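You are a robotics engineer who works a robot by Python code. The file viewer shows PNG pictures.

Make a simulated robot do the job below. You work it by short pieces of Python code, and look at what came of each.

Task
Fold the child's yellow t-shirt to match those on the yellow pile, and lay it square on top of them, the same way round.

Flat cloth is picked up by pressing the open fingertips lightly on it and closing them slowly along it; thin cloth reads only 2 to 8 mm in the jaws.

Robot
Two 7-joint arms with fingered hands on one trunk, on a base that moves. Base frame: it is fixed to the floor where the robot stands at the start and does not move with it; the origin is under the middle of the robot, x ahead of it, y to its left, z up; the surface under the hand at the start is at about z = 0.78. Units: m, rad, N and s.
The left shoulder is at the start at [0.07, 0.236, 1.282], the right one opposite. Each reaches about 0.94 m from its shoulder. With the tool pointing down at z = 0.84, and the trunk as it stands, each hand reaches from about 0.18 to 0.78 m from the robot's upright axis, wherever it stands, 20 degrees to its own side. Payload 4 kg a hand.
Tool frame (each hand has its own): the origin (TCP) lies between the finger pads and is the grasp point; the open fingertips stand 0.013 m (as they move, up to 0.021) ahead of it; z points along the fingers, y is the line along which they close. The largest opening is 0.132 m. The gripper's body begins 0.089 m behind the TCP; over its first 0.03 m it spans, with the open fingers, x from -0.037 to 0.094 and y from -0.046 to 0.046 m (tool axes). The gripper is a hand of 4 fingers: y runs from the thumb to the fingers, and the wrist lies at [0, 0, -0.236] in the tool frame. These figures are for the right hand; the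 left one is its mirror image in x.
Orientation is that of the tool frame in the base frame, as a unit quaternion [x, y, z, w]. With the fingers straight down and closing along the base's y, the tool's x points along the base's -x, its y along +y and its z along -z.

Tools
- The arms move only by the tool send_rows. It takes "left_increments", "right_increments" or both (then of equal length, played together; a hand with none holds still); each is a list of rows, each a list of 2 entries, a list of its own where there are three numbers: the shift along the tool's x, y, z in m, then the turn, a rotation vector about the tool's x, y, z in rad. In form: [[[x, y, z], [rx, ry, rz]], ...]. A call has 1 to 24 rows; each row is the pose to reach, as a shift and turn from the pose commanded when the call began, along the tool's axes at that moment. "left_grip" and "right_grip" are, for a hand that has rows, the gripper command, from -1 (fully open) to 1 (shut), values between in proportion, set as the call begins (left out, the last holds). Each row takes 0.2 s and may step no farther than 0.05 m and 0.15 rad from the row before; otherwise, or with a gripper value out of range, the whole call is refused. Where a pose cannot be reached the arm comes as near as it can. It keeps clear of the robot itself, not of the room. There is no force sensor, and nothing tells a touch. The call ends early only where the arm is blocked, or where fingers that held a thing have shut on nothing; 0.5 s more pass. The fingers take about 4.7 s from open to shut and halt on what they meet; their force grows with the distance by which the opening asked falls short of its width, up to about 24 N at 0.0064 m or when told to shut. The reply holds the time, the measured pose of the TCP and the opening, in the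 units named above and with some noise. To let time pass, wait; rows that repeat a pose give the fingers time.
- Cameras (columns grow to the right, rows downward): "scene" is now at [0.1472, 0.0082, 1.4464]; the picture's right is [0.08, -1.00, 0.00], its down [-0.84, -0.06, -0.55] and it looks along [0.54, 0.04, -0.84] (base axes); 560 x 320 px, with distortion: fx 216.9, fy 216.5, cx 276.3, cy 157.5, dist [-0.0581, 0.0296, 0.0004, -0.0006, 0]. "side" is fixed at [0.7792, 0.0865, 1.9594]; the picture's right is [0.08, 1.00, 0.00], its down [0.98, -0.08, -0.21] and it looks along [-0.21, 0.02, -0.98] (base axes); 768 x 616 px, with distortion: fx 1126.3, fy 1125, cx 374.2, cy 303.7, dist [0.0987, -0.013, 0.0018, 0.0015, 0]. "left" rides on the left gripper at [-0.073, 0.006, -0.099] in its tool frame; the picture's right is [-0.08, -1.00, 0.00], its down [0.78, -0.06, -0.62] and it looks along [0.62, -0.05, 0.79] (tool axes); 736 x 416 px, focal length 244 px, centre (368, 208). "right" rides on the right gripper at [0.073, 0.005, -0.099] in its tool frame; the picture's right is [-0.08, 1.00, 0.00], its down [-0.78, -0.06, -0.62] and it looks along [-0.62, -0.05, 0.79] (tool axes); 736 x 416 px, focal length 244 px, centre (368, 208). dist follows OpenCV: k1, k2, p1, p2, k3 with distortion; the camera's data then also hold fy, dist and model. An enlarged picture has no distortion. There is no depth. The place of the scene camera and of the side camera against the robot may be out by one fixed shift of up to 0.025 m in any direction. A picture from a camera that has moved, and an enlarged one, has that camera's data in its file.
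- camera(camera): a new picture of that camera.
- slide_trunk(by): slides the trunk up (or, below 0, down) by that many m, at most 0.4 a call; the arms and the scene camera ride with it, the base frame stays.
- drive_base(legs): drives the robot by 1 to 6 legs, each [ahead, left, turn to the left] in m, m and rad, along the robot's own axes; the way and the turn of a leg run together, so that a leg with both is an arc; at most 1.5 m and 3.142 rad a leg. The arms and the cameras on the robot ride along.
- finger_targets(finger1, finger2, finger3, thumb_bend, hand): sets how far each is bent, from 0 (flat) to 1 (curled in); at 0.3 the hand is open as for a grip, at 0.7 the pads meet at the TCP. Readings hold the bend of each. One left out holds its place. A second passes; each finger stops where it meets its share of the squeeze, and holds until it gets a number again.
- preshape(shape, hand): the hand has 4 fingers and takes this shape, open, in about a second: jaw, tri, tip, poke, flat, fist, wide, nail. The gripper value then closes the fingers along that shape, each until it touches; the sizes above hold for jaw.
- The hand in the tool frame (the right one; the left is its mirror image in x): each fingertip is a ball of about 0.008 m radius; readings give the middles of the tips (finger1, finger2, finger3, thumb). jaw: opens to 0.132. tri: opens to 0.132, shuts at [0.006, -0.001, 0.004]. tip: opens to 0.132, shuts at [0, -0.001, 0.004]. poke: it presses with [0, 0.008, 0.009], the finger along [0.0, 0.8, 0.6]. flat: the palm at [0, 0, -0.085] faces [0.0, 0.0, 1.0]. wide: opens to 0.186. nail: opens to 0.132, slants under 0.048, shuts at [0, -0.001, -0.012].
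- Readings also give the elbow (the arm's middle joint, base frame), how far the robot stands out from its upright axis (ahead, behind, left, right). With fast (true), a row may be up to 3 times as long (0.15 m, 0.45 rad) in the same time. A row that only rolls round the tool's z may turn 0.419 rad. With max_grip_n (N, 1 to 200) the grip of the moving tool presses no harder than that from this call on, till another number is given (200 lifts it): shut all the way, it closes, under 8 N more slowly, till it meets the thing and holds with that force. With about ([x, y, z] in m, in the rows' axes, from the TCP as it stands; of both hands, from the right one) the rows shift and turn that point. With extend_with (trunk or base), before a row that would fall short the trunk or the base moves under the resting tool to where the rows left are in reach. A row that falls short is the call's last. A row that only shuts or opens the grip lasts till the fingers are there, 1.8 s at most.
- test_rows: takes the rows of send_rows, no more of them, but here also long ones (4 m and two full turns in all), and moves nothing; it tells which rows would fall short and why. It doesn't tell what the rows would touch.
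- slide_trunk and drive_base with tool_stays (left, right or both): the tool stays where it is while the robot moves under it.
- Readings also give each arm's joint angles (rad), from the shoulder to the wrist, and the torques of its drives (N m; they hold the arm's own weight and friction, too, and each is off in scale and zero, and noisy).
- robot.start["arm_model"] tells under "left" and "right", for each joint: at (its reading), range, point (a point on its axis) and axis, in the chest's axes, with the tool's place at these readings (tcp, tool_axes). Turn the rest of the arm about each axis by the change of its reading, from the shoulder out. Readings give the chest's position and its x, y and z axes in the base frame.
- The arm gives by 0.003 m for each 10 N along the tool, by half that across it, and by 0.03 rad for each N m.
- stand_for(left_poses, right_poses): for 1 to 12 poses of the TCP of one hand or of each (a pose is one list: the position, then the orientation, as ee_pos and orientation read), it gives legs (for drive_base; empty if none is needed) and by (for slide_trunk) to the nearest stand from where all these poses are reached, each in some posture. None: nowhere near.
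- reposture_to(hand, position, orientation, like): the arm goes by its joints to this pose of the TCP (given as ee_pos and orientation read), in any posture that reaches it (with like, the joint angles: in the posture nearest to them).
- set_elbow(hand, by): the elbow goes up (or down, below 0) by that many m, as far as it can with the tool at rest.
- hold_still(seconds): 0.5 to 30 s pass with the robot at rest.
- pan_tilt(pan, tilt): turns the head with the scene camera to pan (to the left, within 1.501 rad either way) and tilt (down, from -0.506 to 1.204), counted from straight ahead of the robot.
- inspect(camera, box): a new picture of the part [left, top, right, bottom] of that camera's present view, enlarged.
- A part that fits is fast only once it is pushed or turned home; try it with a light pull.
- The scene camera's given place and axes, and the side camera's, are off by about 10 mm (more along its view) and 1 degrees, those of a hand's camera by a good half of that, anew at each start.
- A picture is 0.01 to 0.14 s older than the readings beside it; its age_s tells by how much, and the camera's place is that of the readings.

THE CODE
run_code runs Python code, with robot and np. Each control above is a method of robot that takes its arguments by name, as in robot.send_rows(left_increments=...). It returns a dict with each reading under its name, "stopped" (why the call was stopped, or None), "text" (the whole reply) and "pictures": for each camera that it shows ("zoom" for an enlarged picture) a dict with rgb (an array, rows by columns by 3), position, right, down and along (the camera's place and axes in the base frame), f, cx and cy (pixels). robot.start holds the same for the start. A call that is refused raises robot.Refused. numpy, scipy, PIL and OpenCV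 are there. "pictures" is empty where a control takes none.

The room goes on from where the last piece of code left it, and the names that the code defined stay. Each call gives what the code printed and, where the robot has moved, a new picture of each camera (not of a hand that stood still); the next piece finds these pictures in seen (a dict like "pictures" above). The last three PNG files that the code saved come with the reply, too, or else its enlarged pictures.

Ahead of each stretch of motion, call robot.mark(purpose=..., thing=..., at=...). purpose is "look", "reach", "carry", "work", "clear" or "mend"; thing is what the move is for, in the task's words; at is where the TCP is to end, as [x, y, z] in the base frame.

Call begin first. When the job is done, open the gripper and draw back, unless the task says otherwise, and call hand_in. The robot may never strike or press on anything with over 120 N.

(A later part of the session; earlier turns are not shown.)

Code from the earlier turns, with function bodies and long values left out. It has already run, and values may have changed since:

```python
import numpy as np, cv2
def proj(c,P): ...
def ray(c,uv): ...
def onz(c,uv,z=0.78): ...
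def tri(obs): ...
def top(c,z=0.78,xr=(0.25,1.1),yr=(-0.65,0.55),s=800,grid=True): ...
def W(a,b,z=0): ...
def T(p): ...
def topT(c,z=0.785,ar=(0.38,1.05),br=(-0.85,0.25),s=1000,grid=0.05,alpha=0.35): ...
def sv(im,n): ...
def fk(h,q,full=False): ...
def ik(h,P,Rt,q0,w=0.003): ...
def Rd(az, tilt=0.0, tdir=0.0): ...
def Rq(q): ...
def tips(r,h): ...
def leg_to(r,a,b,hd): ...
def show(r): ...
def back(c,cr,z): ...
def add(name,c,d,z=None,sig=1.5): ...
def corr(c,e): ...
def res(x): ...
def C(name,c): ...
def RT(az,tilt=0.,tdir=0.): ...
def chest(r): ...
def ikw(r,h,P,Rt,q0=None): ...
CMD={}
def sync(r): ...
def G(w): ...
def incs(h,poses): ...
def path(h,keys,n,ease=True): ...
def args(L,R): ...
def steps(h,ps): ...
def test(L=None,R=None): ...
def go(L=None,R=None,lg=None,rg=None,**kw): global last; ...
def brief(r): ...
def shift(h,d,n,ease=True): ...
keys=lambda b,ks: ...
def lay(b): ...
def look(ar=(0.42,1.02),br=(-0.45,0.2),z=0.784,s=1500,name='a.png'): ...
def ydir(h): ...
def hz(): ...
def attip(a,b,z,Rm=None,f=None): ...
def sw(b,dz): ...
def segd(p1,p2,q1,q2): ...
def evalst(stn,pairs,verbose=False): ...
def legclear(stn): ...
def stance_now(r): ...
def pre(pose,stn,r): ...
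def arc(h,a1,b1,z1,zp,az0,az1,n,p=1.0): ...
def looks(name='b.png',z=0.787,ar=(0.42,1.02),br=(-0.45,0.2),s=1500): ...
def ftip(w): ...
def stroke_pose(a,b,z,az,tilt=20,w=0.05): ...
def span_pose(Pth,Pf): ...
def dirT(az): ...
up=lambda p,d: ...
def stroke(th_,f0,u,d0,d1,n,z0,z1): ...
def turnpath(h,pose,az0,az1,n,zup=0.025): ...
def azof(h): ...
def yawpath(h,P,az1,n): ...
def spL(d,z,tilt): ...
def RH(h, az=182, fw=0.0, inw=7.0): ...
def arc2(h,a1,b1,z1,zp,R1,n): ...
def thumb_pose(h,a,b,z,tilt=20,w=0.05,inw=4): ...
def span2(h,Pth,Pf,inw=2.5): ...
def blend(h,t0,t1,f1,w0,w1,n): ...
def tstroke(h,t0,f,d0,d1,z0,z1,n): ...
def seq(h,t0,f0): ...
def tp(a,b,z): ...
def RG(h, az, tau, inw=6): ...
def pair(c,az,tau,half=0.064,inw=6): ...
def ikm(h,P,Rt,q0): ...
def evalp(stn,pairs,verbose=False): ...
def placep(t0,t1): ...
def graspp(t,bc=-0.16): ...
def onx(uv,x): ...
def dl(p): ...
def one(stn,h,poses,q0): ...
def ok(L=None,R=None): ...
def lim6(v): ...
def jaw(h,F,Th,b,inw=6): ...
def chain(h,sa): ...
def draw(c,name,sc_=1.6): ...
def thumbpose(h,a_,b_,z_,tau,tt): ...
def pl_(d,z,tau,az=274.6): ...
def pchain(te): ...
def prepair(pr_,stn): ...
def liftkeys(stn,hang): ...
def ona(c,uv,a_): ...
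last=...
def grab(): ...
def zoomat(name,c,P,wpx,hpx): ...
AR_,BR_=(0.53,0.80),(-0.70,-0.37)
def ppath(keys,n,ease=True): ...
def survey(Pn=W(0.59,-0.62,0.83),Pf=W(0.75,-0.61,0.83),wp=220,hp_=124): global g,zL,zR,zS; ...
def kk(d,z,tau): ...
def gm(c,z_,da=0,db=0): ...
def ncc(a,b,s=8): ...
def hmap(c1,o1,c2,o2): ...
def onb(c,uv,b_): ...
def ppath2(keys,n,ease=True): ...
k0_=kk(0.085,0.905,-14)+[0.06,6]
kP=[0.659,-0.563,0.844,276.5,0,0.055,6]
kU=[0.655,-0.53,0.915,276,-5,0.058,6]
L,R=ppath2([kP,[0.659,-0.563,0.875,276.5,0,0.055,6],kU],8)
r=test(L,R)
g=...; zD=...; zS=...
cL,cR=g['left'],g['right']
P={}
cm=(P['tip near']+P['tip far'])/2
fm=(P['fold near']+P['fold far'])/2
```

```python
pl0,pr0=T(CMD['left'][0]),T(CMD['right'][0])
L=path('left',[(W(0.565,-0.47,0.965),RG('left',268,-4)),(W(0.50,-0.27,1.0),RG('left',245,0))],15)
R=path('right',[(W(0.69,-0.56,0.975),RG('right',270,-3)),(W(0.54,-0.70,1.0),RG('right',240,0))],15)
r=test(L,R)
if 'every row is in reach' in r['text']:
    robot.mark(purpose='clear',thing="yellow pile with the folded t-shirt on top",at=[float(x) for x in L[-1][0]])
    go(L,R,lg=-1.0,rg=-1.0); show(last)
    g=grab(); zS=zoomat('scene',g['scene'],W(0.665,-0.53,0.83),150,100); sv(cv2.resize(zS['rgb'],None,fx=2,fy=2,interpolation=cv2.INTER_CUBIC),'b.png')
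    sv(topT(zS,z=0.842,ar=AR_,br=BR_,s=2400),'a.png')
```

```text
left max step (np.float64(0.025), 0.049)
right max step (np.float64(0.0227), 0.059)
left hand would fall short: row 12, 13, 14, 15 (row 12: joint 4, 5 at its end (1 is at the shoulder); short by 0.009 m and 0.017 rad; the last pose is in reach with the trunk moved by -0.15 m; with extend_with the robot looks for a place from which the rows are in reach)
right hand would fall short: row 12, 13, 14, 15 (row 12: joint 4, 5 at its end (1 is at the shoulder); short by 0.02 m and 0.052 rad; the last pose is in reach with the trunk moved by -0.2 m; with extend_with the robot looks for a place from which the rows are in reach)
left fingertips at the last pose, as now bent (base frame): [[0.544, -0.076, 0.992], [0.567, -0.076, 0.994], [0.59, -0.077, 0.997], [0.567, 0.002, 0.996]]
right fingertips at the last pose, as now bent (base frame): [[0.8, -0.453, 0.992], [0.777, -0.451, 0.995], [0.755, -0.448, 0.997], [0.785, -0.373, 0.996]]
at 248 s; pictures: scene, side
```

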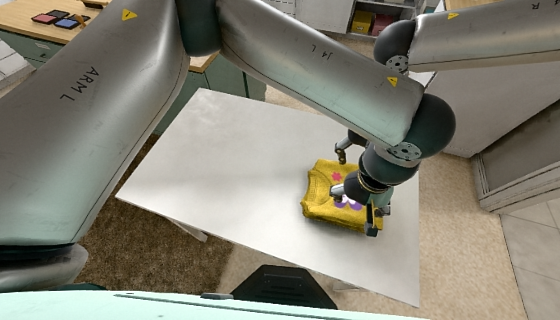

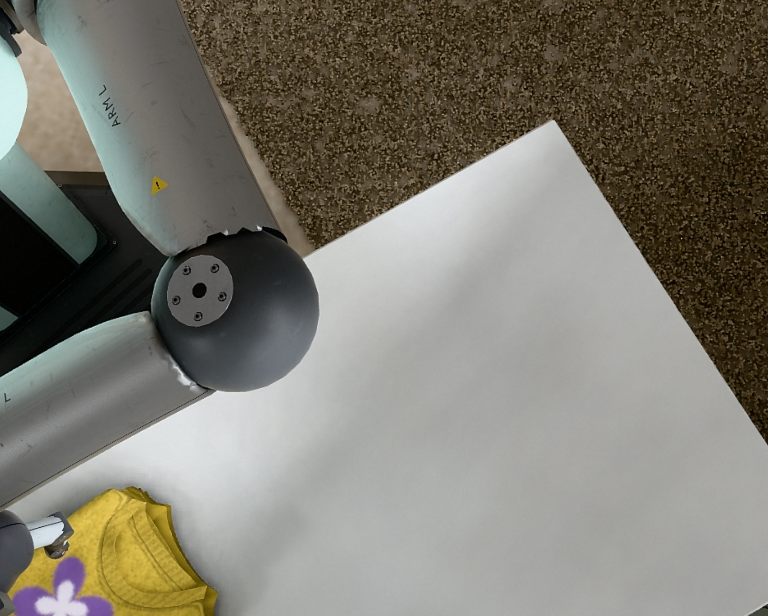

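```python
L=path('left',[(W(0.585,-0.47,0.965),RG('left',268,-4)),(W(0.56,-0.26,1.0),RG('left',245,0))],15)
R=path('right',[(W(0.71,-0.56,0.972),RG('right',270,-3)),(W(0.66,-0.76,1.0),RG('right',245,0))],15)
r=test(L,R)
if 'every row is in reach' in r['text']:
    robot.mark(purpose='clear',thing="yellow pile with the folded t-shirt on top",at=[float(x) for x in L[-1][0]])
    go(L,R,lg=-1.0,rg=-1.0); show(last); print(T(last['right_elbow']).round(2))
    g=grab(); zS=zoomat('scene',g['scene'],W(0.665,-0.53,0.83),150,100); sv(cv2.resize(zS['rgb'],None,fx=2,fy=2,interpolation=cv2.INTER_CUBIC),'b.png')
    sv(topT(zS,z=0.842,ar=AR_,br=BR_,s=2400),'a.png')
```

```text
left max step (np.float64(0.0246), 0.048)
right max step (np.float64(0.0228), 0.049)
right hand would fall short: row 15 (row 15: joint 3, 5 at its end (1 is at the shoulder); short by 0.01 m and 0.017 rad; another posture of the arm reaches the last pose; with extend_with the robot looks for a place from which the rows are in reach)
left fingertips at the last pose, as now bent (base frame): [[0.594, -0.042, 0.992], [0.617, -0.042, 0.994], [0.64, -0.043, 0.997], [0.618, 0.036, 0.996]]
right fingertips at the last pose, as now bent (base frame): [[0.937, -0.456, 0.992], [0.915, -0.456, 0.995], [0.892, -0.455, 0.998], [0.915, -0.378, 0.996]]
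at 248 s; pictures: scene, side
```

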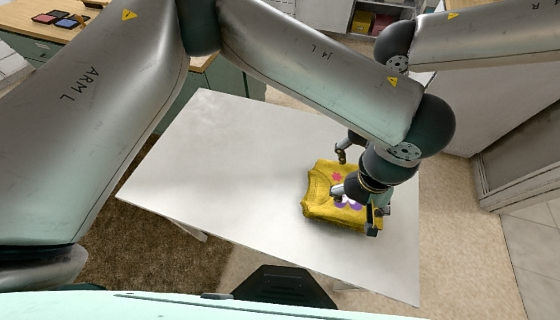

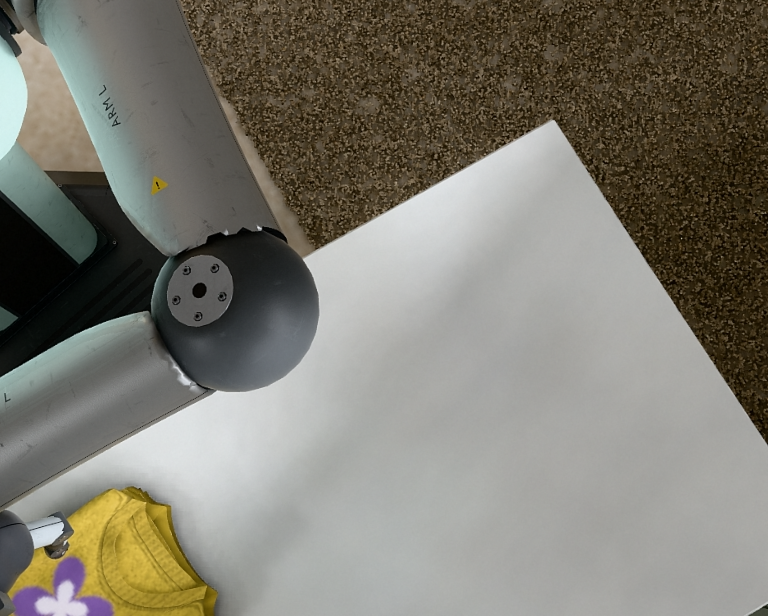

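```python
L=path('left',[(W(0.585,-0.47,0.965),RG('left',268,-4)),(W(0.56,-0.26,1.0),RG('left',245,0))],15)
for e_ in [(0.68,-0.75,0.99,250,3),(0.69,-0.74,0.985,250,4),(0.70,-0.73,0.98,255,5)]:
    R=path('right',[(W(0.712,-0.56,0.968),RG('right',270,-3)),(W(*e_[:3]),RG('right',e_[3],e_[4]))],15)
    o_=ok(L,R); print(e_,o_,steps('right',R))
    if o_=='OK': break
if o_=='OK':
    robot.mark(purpose='clear',thing="yellow pile with the folded t-shirt on top",at=[float(x) for x in L[-1][0]])
    go(L,R,lg=-1.0,rg=-1.0); show(last); print(T(last['right_elbow']).round(2))
    g=grab(); zS=zoomat('scene',g['scene'],W(0.665,-0.53,0.83),150,100); sv(cv2.resize(zS['rgb'],None,fx=2,fy=2,interpolation=cv2.INTER_CUBIC),'b.png')
    sv(topT(zS,z=0.842,ar=AR_,br=BR_,s=2400),'a.png')
```

```text
(0.68, -0.75, 0.99, 250, 3) OK (np.float64(0.0215), 0.041)
stopped None t 252.4
left [ 0.5597 -0.259   0.9998] w 0.1316 q [ 2.08  0.64 -1.86  2.41 -1.23  0.19  1.09] tq [14.02, -1.12, 6.6, -3.09, 0.02, -0.15, 0.07]
   tipsT [[0.5086, -0.3167, 0.993], [0.5291, -0.3258, 0.9947], [0.5495, -0.3365, 0.9974], [0.5926, -0.1898, 0.9962]] bend [0.3, 0.3, 0.3, 0.28]
right [ 0.6799 -0.7503  0.991 ] w 0.1313 q [ 2.53  1.31 -2.45  2.17 -1.47  0.32 -1.79] tq [11.33, -7.39, 6.64, -0.33, -0.21, 0.29, 0.17]
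   tipsT [[0.6758, -0.827, 0.9803], [0.6539, -0.8194, 0.982], [0.6322, -0.8119, 0.984], [0.7059, -0.6786, 0.9918]] bend [0.3, 0.3, 0.3, 0.3]
base [ 0.2189 -0.4674  0.    ] 13.66 chest z 1.2419
[ 0.5  -0.98  1.32]
at 252 s; pictures: scene, right, left, side, b.png, a.png
```

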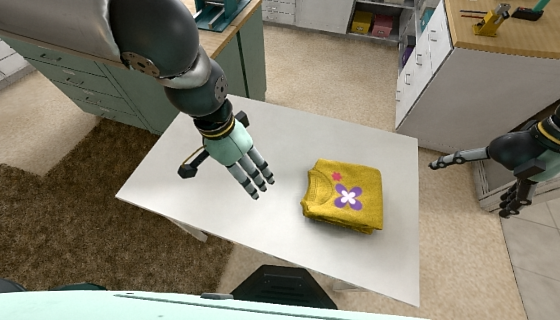

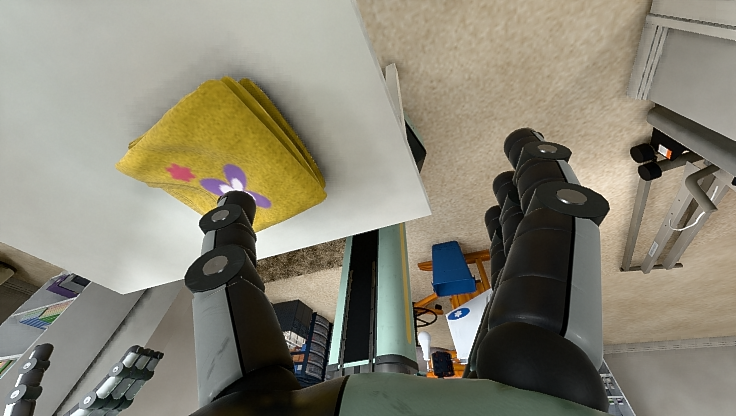

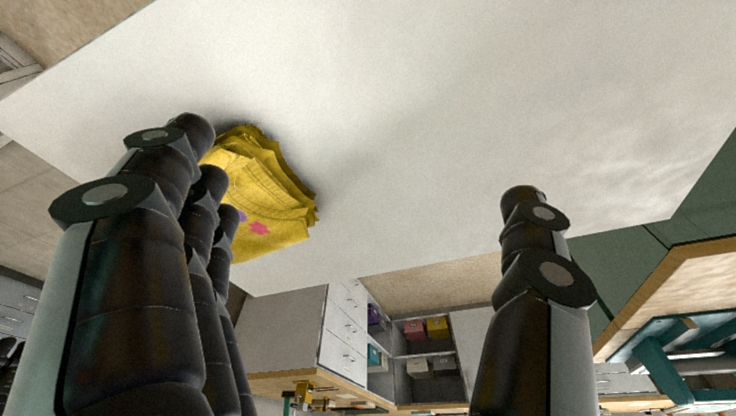

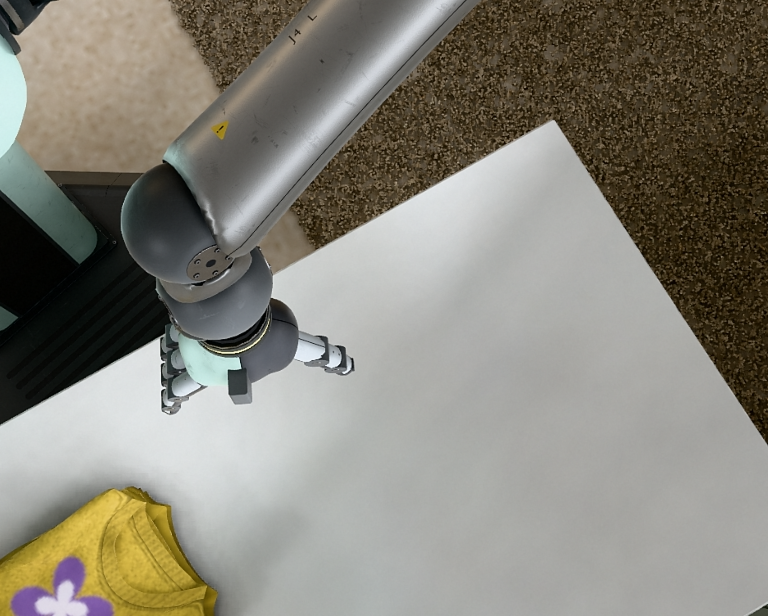

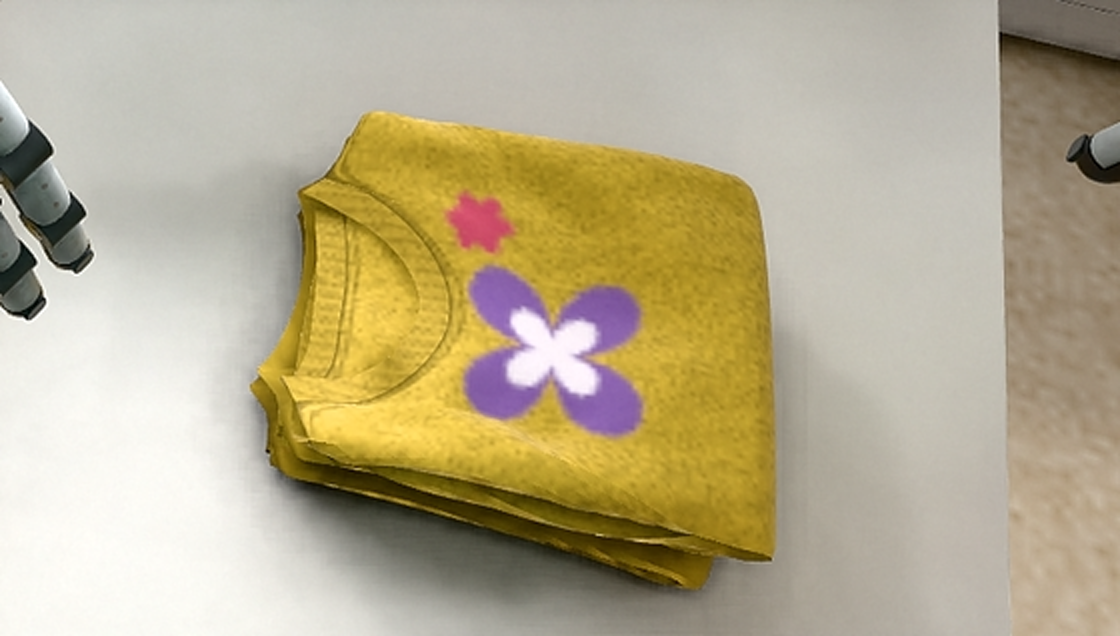

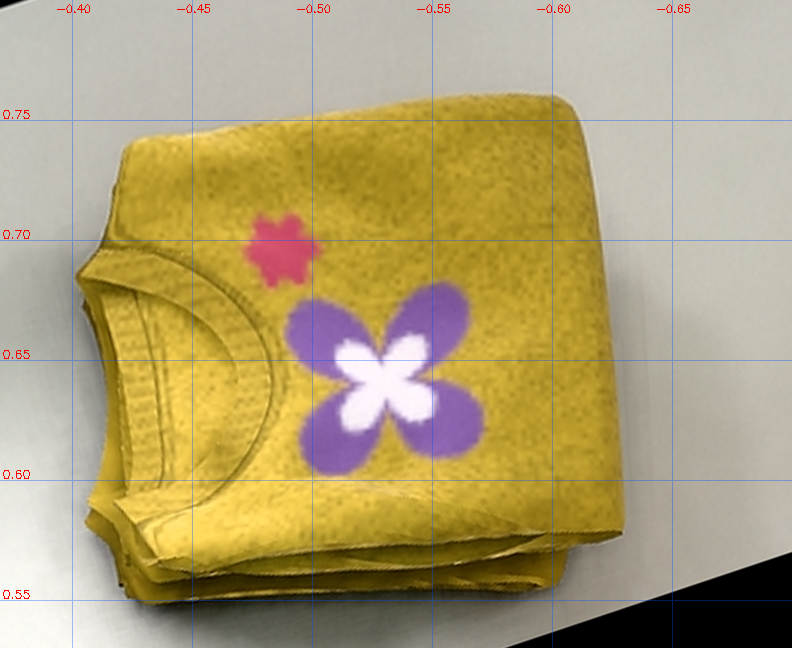

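```python
sv(robot.inspect(camera='right',box=[100,65,350,240])['pictures']['zoom']['rgb'],'a.png')
sv(robot.inspect(camera='left',box=[180,110,350,270])['pictures']['zoom']['rgb'],'b.png')
```

```text
at 252 s; pictures: a.png, b.png
```

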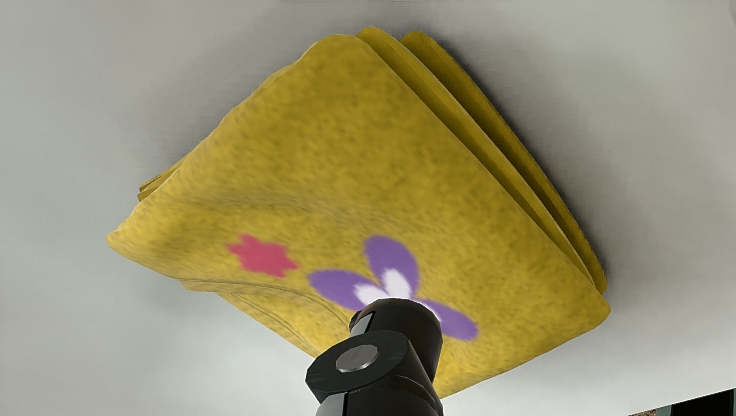

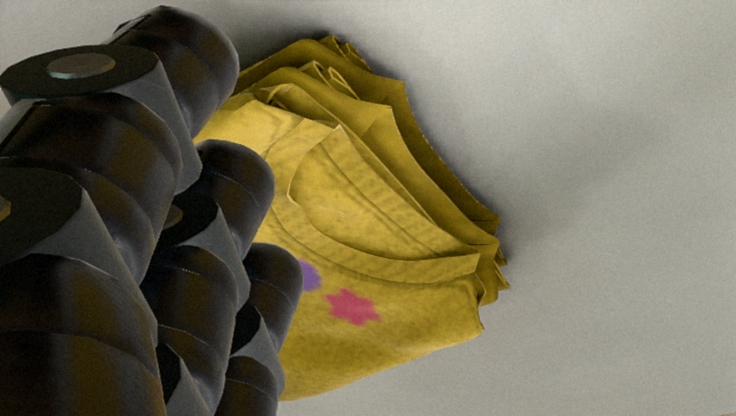

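Request:
hand_in()

```text
Handed in.
```

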